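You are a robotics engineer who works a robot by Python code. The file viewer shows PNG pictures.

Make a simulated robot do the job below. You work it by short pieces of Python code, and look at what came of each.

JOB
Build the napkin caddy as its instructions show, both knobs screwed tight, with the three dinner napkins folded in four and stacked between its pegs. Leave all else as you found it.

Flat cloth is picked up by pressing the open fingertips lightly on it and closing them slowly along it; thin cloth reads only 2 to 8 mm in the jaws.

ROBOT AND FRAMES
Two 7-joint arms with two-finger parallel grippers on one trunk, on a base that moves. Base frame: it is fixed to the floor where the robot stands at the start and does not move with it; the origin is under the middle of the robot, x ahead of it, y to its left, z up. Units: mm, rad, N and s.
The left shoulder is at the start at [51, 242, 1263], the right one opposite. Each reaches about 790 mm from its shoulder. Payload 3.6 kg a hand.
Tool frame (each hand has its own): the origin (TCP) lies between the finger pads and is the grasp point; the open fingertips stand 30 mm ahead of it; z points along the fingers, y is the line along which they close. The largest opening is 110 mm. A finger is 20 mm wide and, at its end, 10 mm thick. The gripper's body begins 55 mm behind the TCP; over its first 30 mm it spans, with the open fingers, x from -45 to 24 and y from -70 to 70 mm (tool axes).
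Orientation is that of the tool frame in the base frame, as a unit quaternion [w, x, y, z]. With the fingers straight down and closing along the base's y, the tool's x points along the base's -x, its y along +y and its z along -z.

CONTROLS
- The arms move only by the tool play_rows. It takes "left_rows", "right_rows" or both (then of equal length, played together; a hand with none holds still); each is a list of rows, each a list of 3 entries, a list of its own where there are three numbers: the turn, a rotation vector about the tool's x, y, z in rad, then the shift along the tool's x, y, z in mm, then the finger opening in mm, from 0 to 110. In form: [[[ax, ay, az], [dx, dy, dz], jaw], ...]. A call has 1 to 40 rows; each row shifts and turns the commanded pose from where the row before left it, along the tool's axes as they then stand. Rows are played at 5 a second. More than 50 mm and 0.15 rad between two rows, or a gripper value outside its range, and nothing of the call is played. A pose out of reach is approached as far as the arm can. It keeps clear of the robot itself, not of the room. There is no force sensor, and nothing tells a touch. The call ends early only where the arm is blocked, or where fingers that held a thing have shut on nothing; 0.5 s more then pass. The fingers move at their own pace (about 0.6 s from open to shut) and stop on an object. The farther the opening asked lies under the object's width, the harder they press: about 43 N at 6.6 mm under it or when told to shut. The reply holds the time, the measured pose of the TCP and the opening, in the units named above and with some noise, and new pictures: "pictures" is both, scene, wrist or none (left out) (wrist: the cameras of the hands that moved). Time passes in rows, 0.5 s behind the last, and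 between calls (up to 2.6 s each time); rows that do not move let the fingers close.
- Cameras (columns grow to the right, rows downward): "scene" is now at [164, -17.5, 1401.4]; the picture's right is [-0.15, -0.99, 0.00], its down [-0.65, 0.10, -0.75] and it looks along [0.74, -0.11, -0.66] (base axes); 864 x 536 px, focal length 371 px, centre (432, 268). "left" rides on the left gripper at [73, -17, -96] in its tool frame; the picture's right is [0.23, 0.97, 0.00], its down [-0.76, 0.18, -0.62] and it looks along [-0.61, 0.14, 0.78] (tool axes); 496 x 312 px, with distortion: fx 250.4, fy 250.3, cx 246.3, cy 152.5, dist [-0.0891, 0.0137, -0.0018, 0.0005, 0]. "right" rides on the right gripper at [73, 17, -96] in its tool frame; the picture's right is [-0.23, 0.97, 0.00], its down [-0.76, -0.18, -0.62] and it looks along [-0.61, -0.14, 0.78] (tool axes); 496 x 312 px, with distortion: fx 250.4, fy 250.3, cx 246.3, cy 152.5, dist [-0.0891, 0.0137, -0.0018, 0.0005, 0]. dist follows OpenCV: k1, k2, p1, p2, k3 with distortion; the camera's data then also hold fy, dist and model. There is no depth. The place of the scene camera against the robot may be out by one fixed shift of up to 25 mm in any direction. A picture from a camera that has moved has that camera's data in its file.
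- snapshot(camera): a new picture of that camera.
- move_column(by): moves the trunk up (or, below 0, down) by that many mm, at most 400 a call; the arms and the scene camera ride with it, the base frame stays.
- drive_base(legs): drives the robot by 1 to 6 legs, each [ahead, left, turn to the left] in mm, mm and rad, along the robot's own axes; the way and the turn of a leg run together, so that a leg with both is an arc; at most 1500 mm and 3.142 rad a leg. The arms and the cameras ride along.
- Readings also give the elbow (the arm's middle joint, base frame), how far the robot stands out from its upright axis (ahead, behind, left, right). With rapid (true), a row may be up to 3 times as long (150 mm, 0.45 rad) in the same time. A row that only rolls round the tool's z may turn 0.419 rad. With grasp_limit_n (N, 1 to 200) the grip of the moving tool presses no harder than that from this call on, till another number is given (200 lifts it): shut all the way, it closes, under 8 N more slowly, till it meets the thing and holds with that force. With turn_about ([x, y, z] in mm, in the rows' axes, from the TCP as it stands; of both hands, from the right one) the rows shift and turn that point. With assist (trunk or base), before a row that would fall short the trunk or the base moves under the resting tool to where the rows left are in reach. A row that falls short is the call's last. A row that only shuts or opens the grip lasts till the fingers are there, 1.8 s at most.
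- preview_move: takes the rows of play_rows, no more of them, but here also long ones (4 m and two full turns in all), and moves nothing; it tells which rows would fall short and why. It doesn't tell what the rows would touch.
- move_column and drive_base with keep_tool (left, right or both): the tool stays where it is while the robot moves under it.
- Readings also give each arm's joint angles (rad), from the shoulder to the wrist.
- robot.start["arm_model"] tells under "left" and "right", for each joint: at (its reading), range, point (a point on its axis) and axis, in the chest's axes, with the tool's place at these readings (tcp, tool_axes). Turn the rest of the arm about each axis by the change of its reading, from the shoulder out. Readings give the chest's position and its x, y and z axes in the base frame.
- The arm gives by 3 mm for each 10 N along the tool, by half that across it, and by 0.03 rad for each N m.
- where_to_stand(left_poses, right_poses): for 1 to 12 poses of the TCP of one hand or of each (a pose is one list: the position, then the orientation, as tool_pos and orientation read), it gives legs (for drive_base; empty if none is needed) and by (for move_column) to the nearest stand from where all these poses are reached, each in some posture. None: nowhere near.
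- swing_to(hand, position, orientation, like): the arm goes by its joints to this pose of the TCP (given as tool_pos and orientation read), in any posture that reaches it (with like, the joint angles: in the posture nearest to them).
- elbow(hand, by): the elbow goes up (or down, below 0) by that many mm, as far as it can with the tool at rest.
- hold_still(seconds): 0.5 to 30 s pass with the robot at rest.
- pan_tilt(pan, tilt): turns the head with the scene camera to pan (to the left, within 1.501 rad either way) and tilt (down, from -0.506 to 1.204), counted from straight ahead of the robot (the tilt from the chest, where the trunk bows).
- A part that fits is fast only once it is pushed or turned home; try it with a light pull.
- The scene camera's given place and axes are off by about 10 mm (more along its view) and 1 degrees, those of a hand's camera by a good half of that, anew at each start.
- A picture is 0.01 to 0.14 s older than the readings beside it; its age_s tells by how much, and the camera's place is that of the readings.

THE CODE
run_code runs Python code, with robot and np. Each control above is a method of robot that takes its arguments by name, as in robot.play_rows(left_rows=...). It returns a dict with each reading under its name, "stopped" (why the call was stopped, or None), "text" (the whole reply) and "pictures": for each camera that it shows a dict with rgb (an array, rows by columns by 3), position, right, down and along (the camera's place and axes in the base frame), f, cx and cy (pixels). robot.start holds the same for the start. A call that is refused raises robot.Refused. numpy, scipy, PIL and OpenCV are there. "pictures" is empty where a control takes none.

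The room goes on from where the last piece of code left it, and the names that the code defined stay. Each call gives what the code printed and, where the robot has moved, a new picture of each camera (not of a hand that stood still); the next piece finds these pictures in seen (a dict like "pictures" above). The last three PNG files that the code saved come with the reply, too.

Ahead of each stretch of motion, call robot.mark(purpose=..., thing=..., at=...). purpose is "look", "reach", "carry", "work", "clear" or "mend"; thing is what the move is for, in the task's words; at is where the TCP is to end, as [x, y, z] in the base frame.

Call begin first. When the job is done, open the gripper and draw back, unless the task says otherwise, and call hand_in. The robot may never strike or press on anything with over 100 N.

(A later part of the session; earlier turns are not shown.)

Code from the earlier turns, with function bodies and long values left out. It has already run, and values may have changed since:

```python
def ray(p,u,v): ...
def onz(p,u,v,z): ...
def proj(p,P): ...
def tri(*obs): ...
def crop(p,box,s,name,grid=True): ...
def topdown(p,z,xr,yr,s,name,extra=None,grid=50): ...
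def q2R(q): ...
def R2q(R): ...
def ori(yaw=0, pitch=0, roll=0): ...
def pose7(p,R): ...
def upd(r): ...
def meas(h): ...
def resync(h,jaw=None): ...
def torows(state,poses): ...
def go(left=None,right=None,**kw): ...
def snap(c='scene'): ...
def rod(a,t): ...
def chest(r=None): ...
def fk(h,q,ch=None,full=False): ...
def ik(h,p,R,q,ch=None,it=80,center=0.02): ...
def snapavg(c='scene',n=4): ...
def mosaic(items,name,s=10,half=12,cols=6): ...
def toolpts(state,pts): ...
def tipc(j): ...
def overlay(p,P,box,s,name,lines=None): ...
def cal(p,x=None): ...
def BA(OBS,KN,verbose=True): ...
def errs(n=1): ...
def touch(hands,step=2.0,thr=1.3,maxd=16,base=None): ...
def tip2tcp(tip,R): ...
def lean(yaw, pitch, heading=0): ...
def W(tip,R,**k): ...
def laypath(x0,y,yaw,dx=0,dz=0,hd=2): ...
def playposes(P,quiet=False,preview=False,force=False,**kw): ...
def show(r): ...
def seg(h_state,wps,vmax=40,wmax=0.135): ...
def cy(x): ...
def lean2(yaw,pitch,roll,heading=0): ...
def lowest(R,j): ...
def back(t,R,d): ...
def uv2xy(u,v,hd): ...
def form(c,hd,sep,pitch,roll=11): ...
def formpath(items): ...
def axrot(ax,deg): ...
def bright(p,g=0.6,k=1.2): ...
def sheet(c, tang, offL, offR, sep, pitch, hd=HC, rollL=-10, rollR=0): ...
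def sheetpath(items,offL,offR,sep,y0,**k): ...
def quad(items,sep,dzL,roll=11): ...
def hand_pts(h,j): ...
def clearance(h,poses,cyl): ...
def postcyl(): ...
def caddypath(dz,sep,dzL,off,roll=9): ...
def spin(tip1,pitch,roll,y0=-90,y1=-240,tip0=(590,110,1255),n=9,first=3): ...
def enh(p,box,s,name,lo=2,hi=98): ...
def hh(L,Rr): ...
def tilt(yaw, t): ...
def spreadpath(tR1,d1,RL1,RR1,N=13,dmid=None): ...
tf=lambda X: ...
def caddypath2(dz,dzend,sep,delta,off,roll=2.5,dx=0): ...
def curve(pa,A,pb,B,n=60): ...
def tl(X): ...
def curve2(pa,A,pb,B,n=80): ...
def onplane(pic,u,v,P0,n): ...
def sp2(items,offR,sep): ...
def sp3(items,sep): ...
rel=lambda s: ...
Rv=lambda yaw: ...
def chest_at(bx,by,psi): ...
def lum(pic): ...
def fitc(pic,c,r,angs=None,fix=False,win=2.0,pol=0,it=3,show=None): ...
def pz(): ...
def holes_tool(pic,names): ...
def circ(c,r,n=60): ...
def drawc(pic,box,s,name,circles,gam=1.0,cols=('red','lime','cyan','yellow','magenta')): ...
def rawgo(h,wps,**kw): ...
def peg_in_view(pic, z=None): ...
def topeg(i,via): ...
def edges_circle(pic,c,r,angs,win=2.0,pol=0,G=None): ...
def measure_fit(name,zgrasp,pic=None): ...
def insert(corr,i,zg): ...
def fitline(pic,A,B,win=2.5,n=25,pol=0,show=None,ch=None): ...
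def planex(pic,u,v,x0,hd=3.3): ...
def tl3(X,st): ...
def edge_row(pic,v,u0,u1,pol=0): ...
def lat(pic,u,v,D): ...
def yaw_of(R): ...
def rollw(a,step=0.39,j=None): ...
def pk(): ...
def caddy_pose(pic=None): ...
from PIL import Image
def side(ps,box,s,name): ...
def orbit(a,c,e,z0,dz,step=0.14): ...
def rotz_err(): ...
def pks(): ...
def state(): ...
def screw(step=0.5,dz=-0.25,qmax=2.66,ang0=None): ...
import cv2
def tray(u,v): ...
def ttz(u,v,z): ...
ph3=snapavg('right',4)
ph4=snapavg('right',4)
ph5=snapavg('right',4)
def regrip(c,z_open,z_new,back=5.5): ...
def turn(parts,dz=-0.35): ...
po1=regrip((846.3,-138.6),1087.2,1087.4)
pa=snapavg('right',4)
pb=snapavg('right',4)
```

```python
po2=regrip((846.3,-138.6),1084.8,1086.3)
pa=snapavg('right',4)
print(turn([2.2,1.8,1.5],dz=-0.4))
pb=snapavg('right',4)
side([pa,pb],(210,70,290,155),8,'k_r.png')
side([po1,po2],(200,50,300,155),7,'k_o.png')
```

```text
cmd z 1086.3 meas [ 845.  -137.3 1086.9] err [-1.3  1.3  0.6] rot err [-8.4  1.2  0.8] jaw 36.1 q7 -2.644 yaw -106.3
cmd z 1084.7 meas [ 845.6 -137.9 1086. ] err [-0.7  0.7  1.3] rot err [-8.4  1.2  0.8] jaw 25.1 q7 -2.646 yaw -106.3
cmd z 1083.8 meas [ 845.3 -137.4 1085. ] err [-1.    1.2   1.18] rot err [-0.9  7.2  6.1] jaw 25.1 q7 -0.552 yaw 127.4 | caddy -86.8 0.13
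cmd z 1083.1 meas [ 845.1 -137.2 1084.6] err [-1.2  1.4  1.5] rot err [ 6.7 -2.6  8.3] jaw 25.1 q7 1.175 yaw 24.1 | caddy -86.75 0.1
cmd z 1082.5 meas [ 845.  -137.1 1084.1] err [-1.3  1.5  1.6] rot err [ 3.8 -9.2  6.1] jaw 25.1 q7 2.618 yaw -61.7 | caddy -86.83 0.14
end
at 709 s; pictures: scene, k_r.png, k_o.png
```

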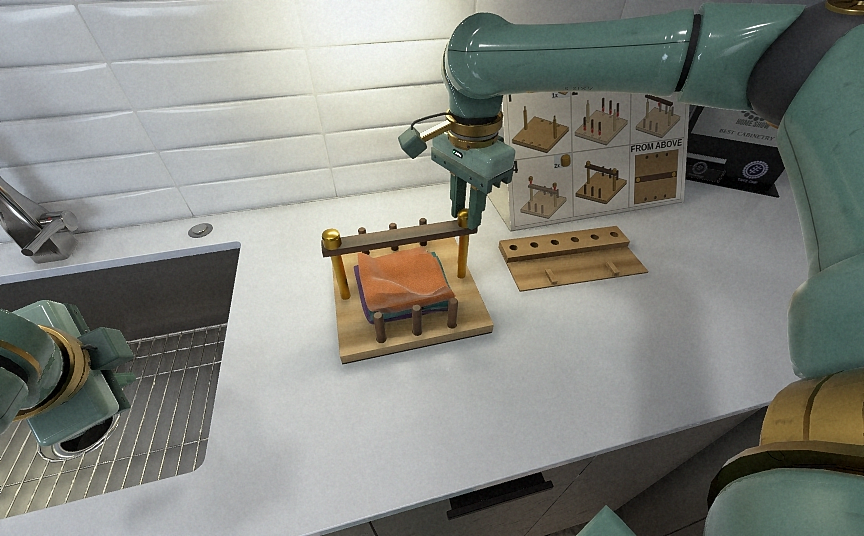

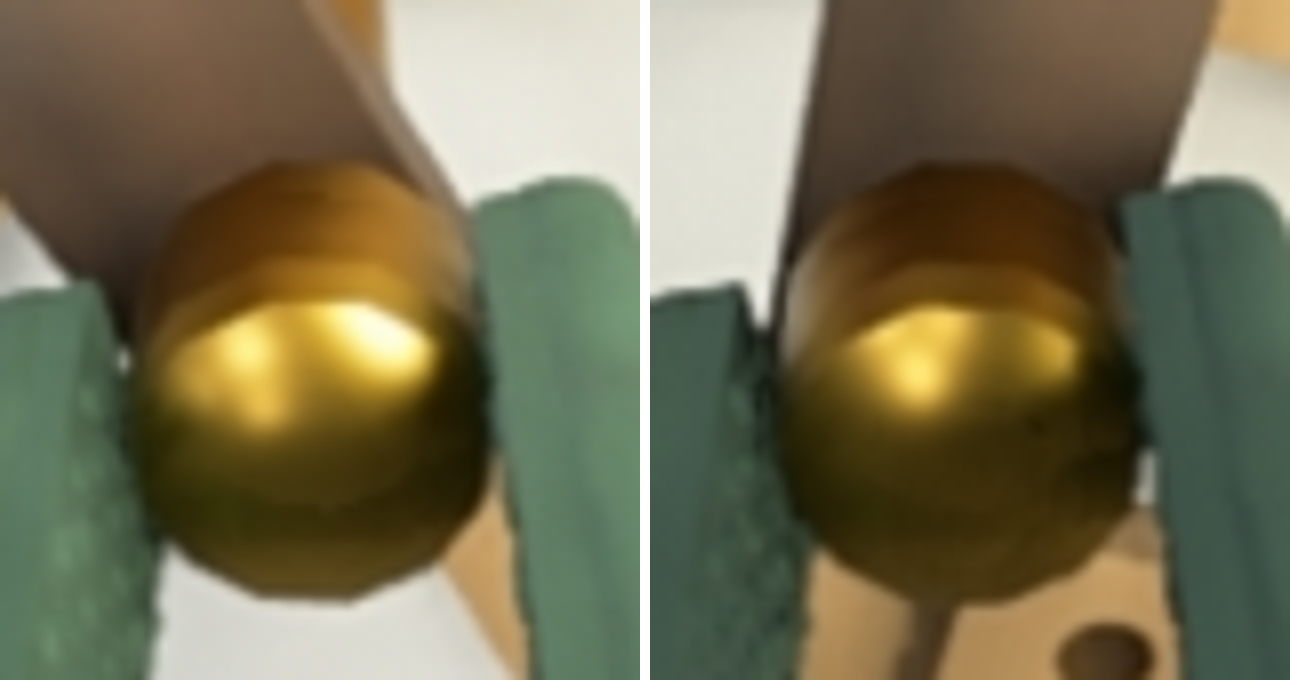

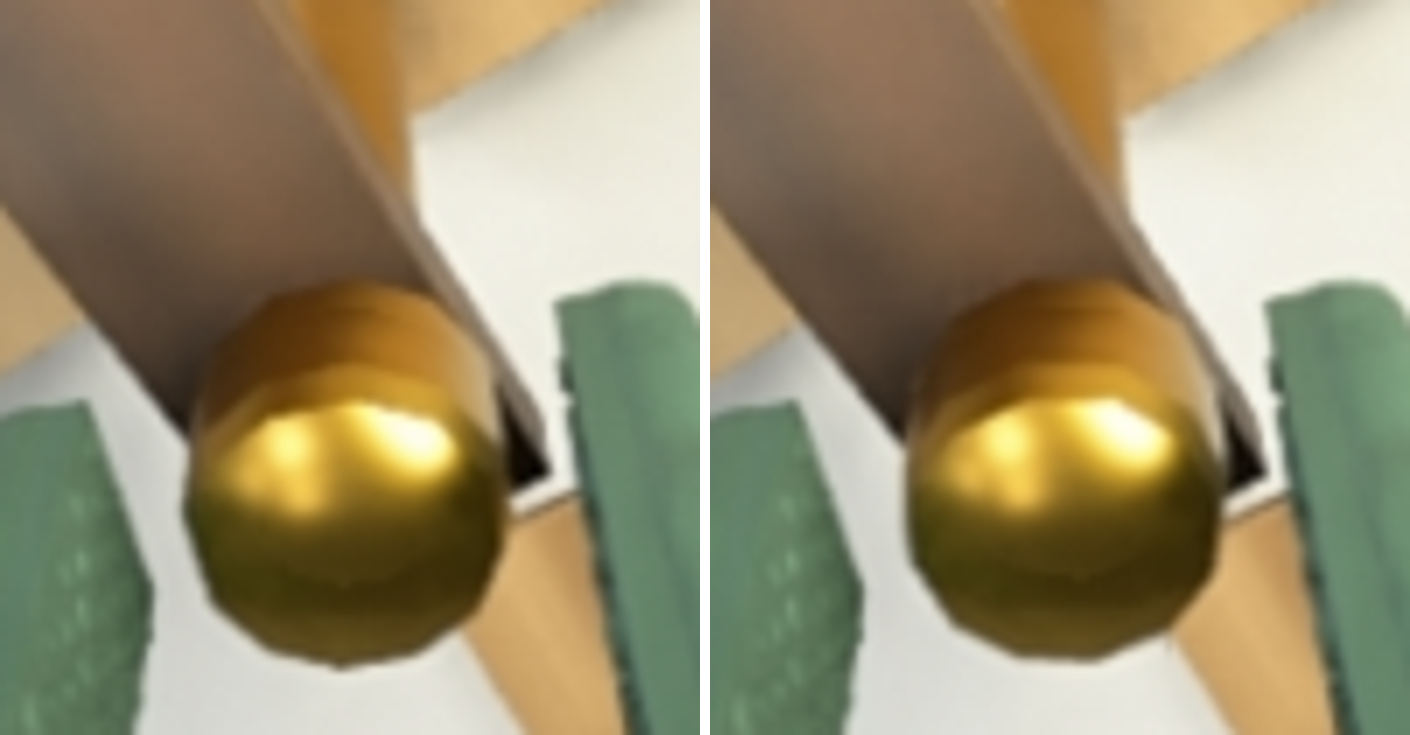

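```python
po3=regrip((846.3,-138.6),1083.8,1085.6)
pa=snapavg('right',4)
r_=turn([1.5,0.9],dz=-0.3)
print(r_)
if r_=='end': print(screw(step=0.55,dz=-0.18))
pb=snapavg('right',4)
side([pa,pb],(210,70,290,155),8,'k_r.png')
```

```text
cmd z 1085.6 meas [ 846.  -137.6 1085.8] err [-0.3  1.   0.2] rot err [-4.4 -0.8  5.2] jaw 36.1 q7 -2.649 yaw -106.5
cmd z 1084.0 meas [ 846. -138. 1086.] err [-0.3  0.6  2. ] rot err [-4.4 -0.8  3.6] jaw 25.1 q7 -2.651 yaw -106.4
cmd z 1083.5 meas [ 845.2 -137.6 1085.5] err [-1.1   1.    1.95] rot err [-5.1  8.6 -1.8] jaw 25.1 q7 -1.218 yaw 167.9 | caddy -86.79 0.11
cmd z 1083.3 meas [ 845.3 -137.4 1085.2] err [-1.    1.2   1.92] rot err [2.1 3.4 0.5] jaw 25.1 q7 -0.356 yaw 116.2 | caddy -86.76 0.09
end
cmd z 1083.1 meas [ 845.3 -137.5 1085. ] err [-1.   1.1  1.9] rot err [ 4.2 -1.6 -5.2] jaw 25.1 q7 0.157 yaw 85.1 | caddy -86.78 0.08
stop
at 718 s; pictures: scene, right, k_r.png
```

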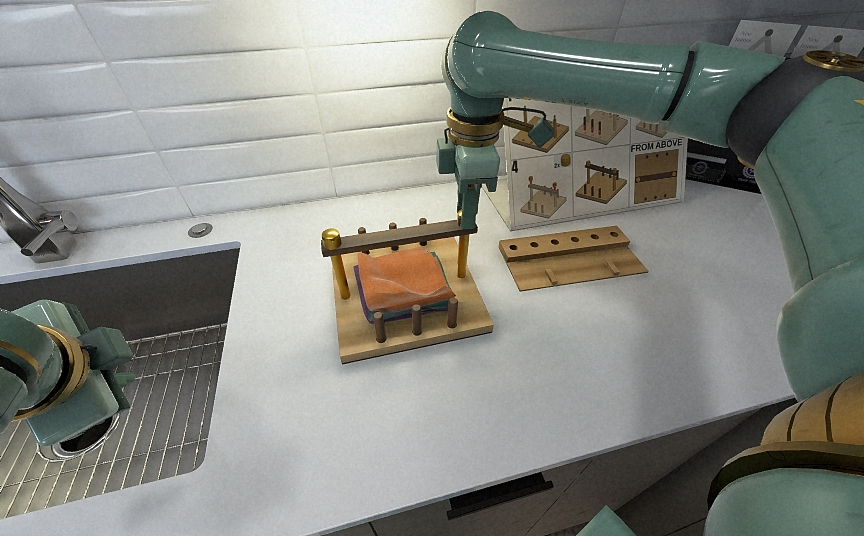

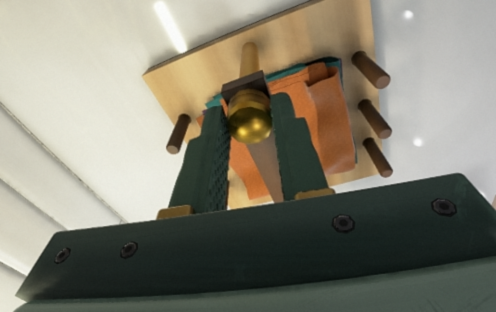

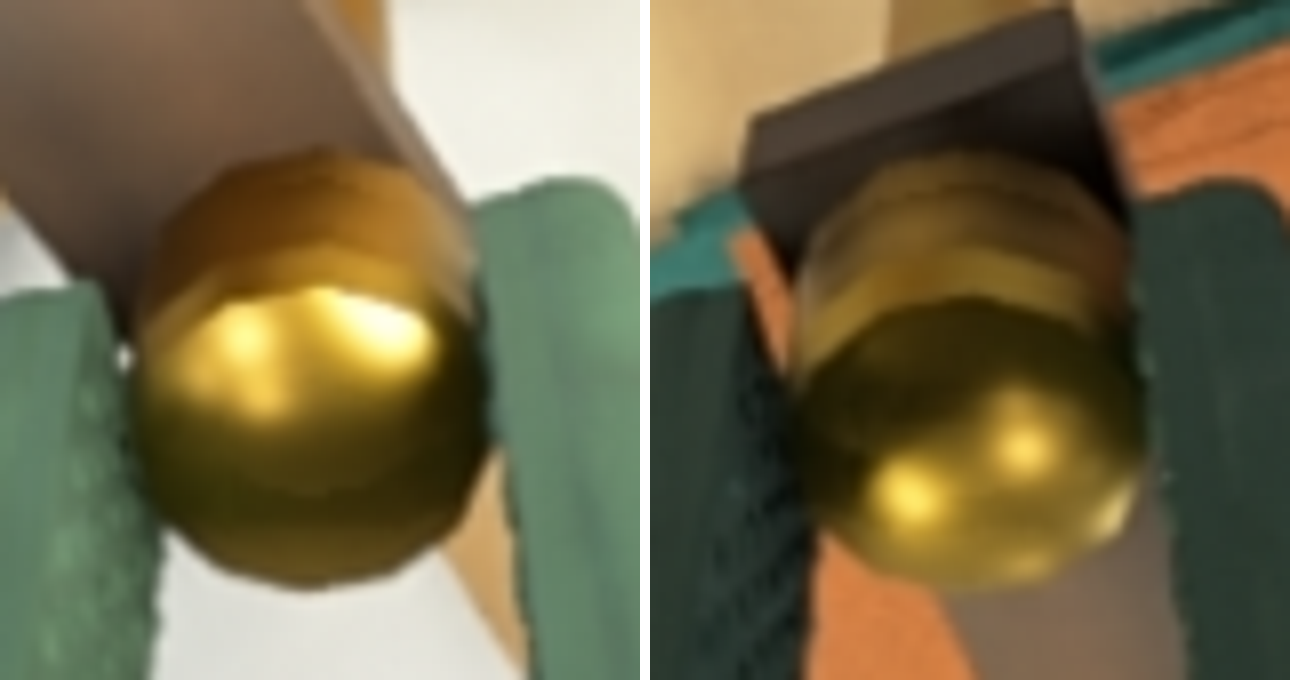

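```python
pics=[pb]
for i in range(3):
    go(right=rollw(0.26,0.09),quiet=True)
    s,e,q7=state(); cp=caddy_pose()
    print(s,'| caddy',cp[2],cp[3])
    pics.append(snapavg('right',6))
    if abs(cp[2]+86.78)>0.8: break
side(pics,(218,78,280,152),6,'k_r.png')
```

```text
cmd z 1083.1 meas [ 845.4 -137.5 1084.7] err [-0.9  1.1  1.6] rot err [ 1.8 -6.1  4. ] jaw 24.6 q7 0.414 yaw 69.6 | caddy -86.78 0.07
cmd z 1083.1 meas [ 845.4 -137.3 1084.5] err [-0.9  1.3  1.4] rot err [  3.5   1.8 -10. ] jaw 24.2 q7 0.658 yaw 55.5 | caddy -86.77 0.1
cmd z 1083.1 meas [ 845.3 -137.3 1084.3] err [-1.   1.3  1.2] rot err [ 4.4 -0.5 -4.9] jaw 24.8 q7 0.916 yaw 40.3 | caddy -86.76 0.07
at 721 s; pictures: scene, right, k_r.png
```

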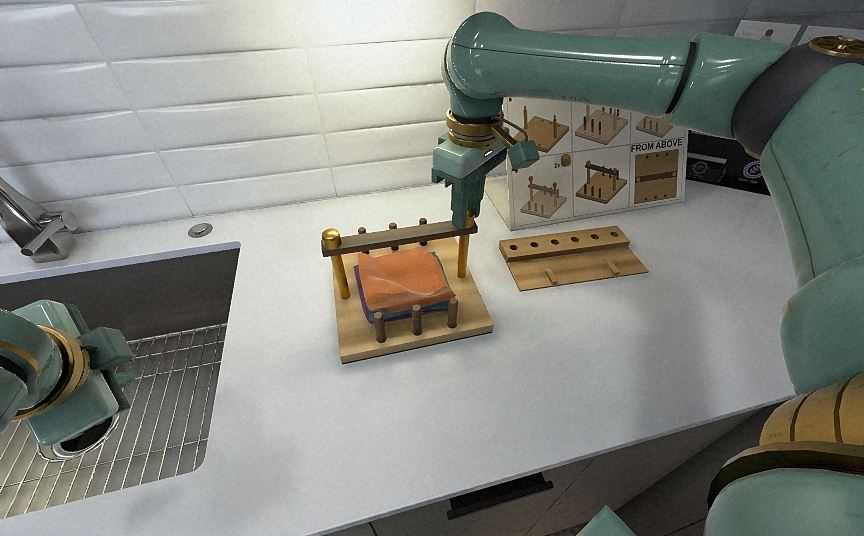

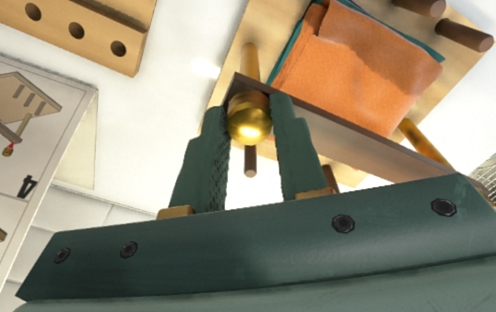

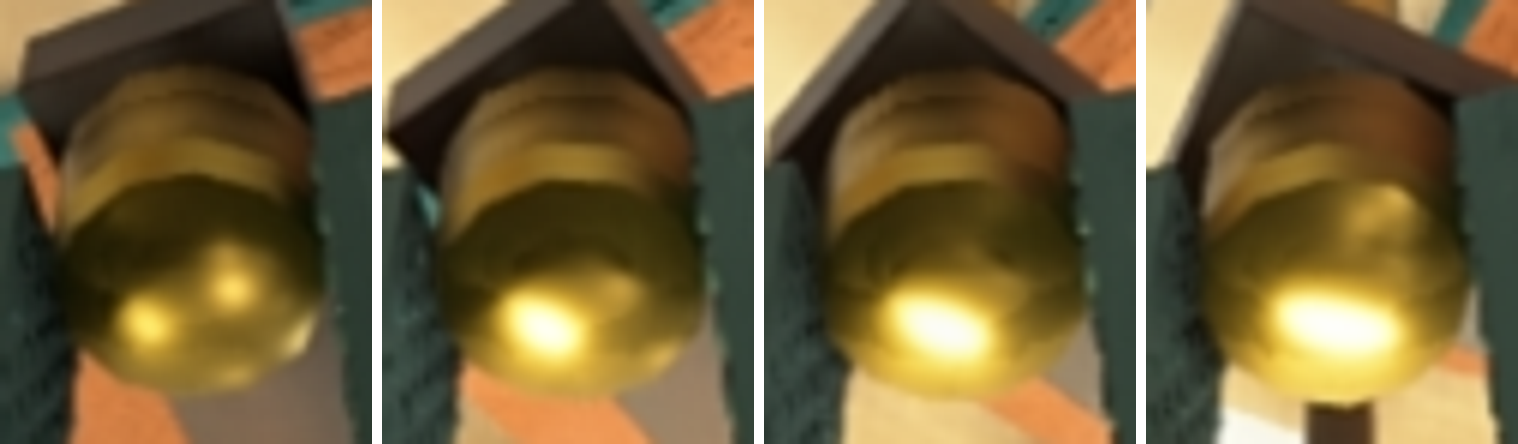

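```python
pics=[pics[-1]]
for i in range(2):
    go(right=rollw(0.26,0.09),quiet=True)
    s,e,q7=state(); cp=caddy_pose()
    print(s,'| caddy',cp[2],cp[3])
    pics.append(snapavg('right',6))
    if abs(cp[2]+86.78)>0.8: break
side(pics,(215,75,285,155),7,'k_r.png')
```

```text
cmd z 1083.1 meas [ 844.9 -137.5 1083.8] err [-1.4  1.1  0.7] rot err [3.5 2.8 3.7] jaw 25.1 q7 1.161 yaw 25.0 | caddy -86.81 0.11
cmd z 1083.1 meas [ 845.1 -137.3 1083.6] err [-1.2  1.3  0.5] rot err [ 6.2 -1.5 -2.9] jaw 24.4 q7 1.407 yaw 10.4 | caddy -86.81 0.13
at 723 s; pictures: scene, right, k_r.png
```

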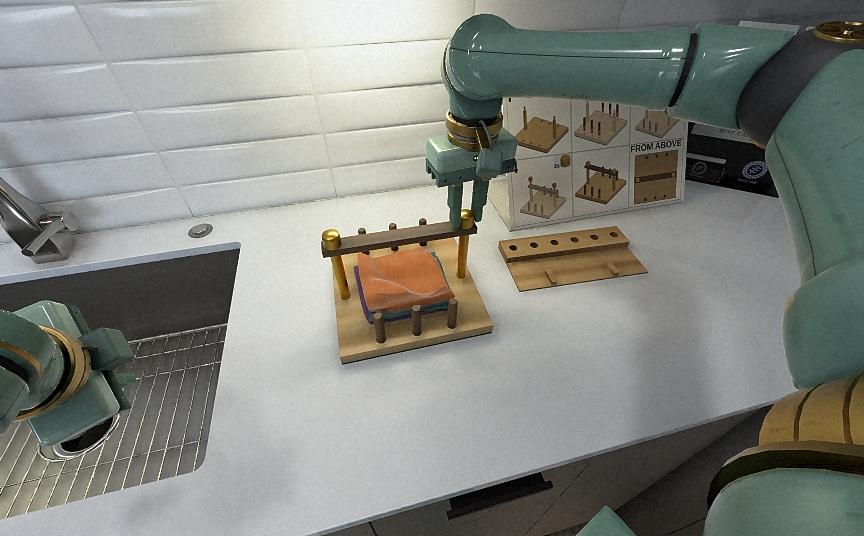

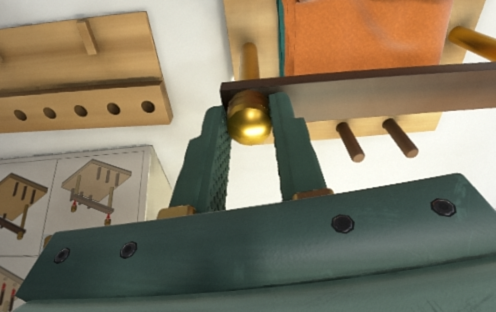

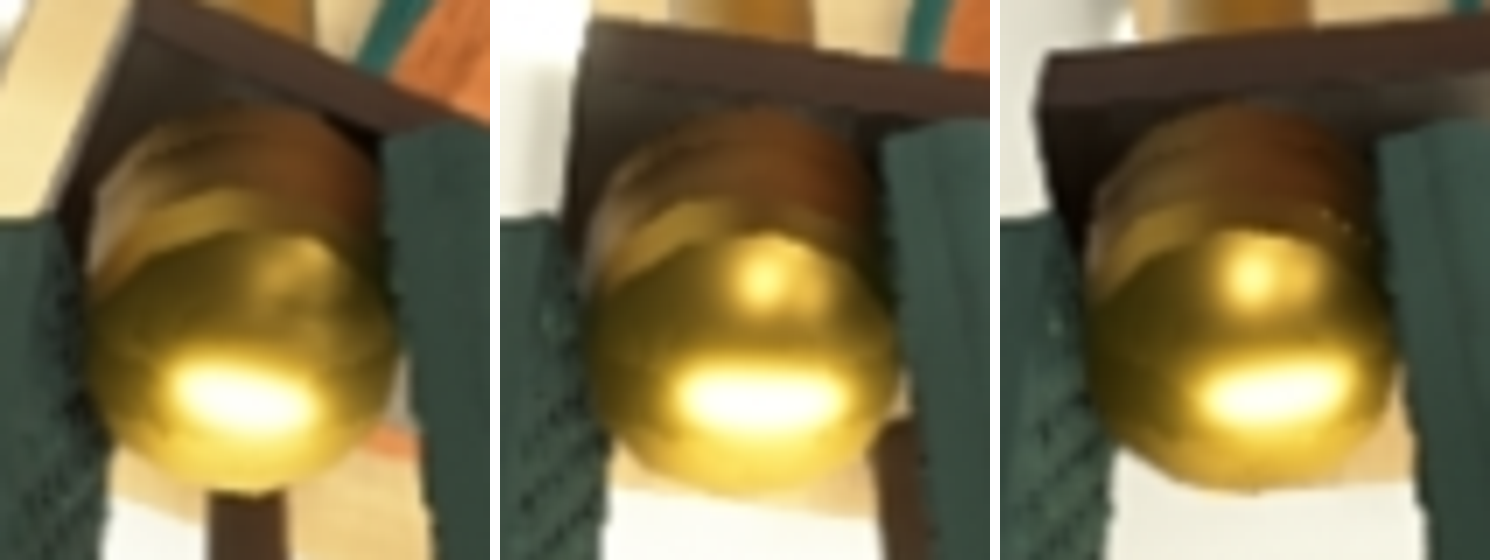

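```python
def enh(p,box,s):
    a=np.clip(p['rgb'],0,255).astype(np.float32)[box[1]:box[3],box[0]:box[2]]
    a=cv2.resize(a,None,fx=s,fy=s,interpolation=cv2.INTER_LANCZOS4)
    g=np.log(np.clip(a,1,None)+8)
    gm=np.sqrt(sum(cv2.Sobel(cv2.GaussianBlur(g[...,c],(0,0),3),cv2.CV_32F,1,0)**2+cv2.Sobel(cv2.GaussianBlur(g[...,c],(0,0),3),cv2.CV_32F,0,1)**2 for c in range(3)))
    gm=np.clip(gm/np.percentile(gm,96),0,1)*255
    b=(np.clip(a/255,0,1)**0.6*255)
    return np.vstack([b,np.dstack([gm]*3)]).astype(np.uint8)
Image.fromarray(np.hstack([enh(p,(222,84,276,150),9) for p in pics])).save('k_r.png')
```

```text
at 723 s; pictures: k_r.png
```

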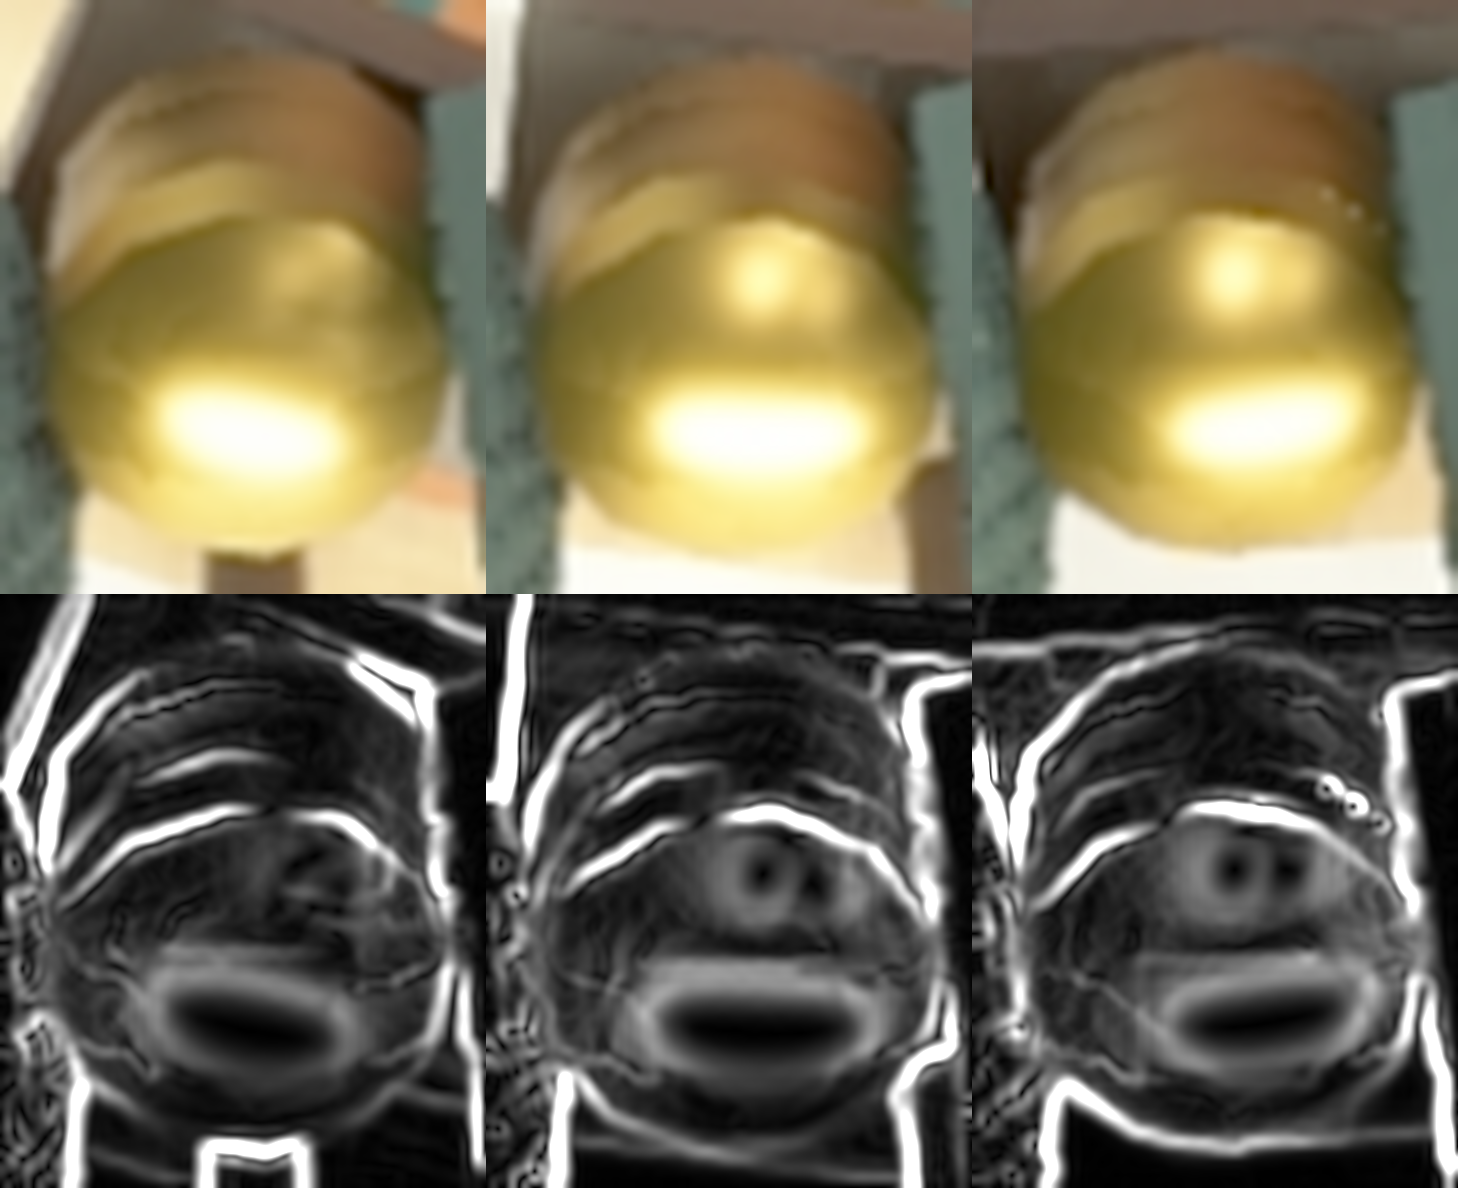

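```python
robot.mark(purpose="clear", thing="knob", at=[690,-250,1120])
wps=[dict(j=40,n=1),dict(p=[843,-139,1106],n=2),dict(p=[790,-155,1110]),dict(p=[690,-250,1120],R=ori(10))]
go(right=wps,preview=True)
go(right=wps)
sf=snapavg('scene',8)
crop(sf,(305,195,515,375),5,'final_s.png',grid=False)
print(caddy_pose())
```

```text
every row is in reach
left [ 674.8  294.1 1050.5] open 21.6 err [ 0.1 -0.6 -0.3] ang 0.000 q [1.749, 0.541, -1.868, 2.028, 1.342, -1.536, 0.585] elb [412.9, 483.2, 1281.0]
right [ 688.1 -248.2 1120.1] open 40.2 err [-1.9  1.8  0.1] ang 0.009 q [2.051, 1.677, -1.758, 2.342, 2.436, -2.173, 1.681] elb [531.0, -485.9, 1257.0]
t 725.3 stopped None
(array([720.91,  57.93, 909.5 ]), array([ 732.94, -157.74,  909.5 ]), -86.81, 0.17)
at 725 s; pictures: scene, right, final_s.png
```

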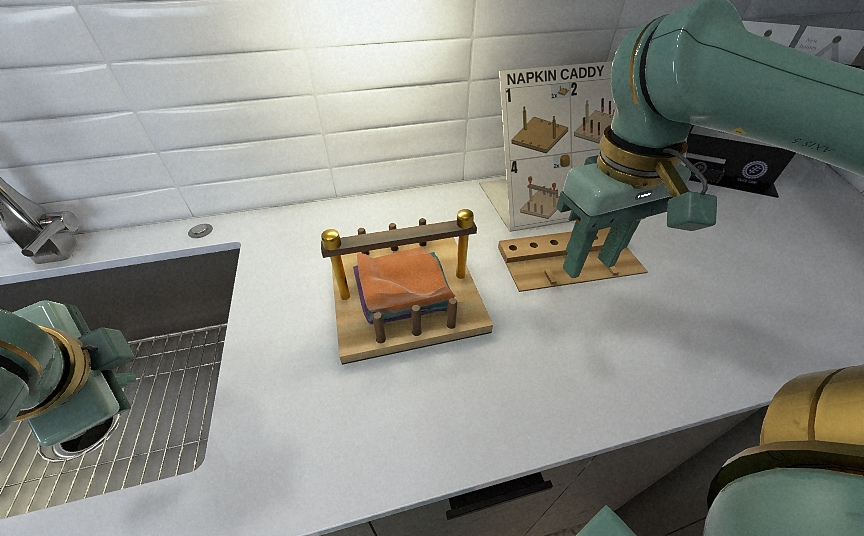

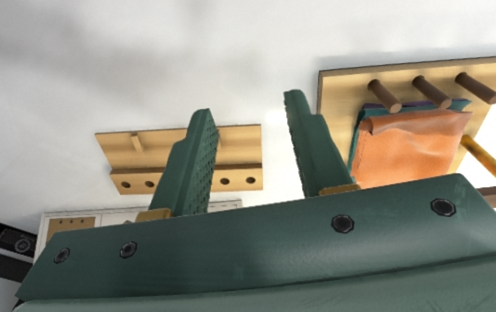

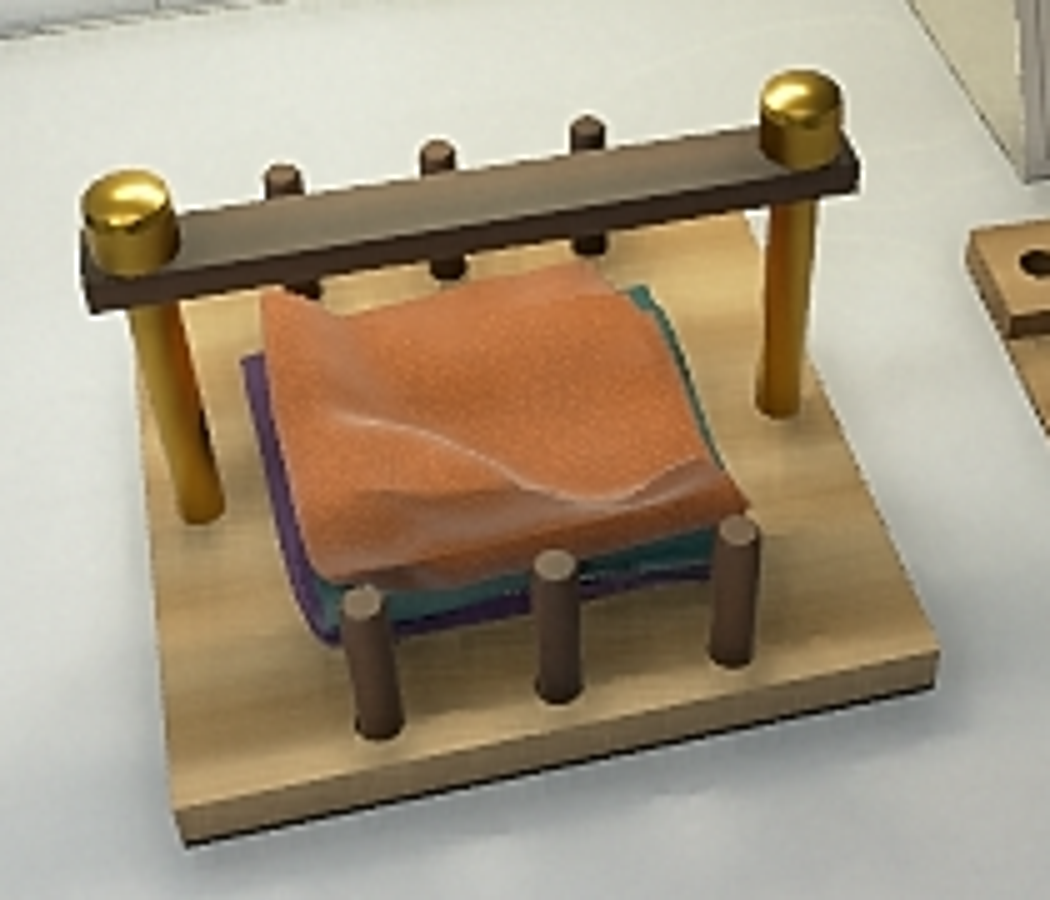

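Request:
hand_in()

```text
Handed in.
```

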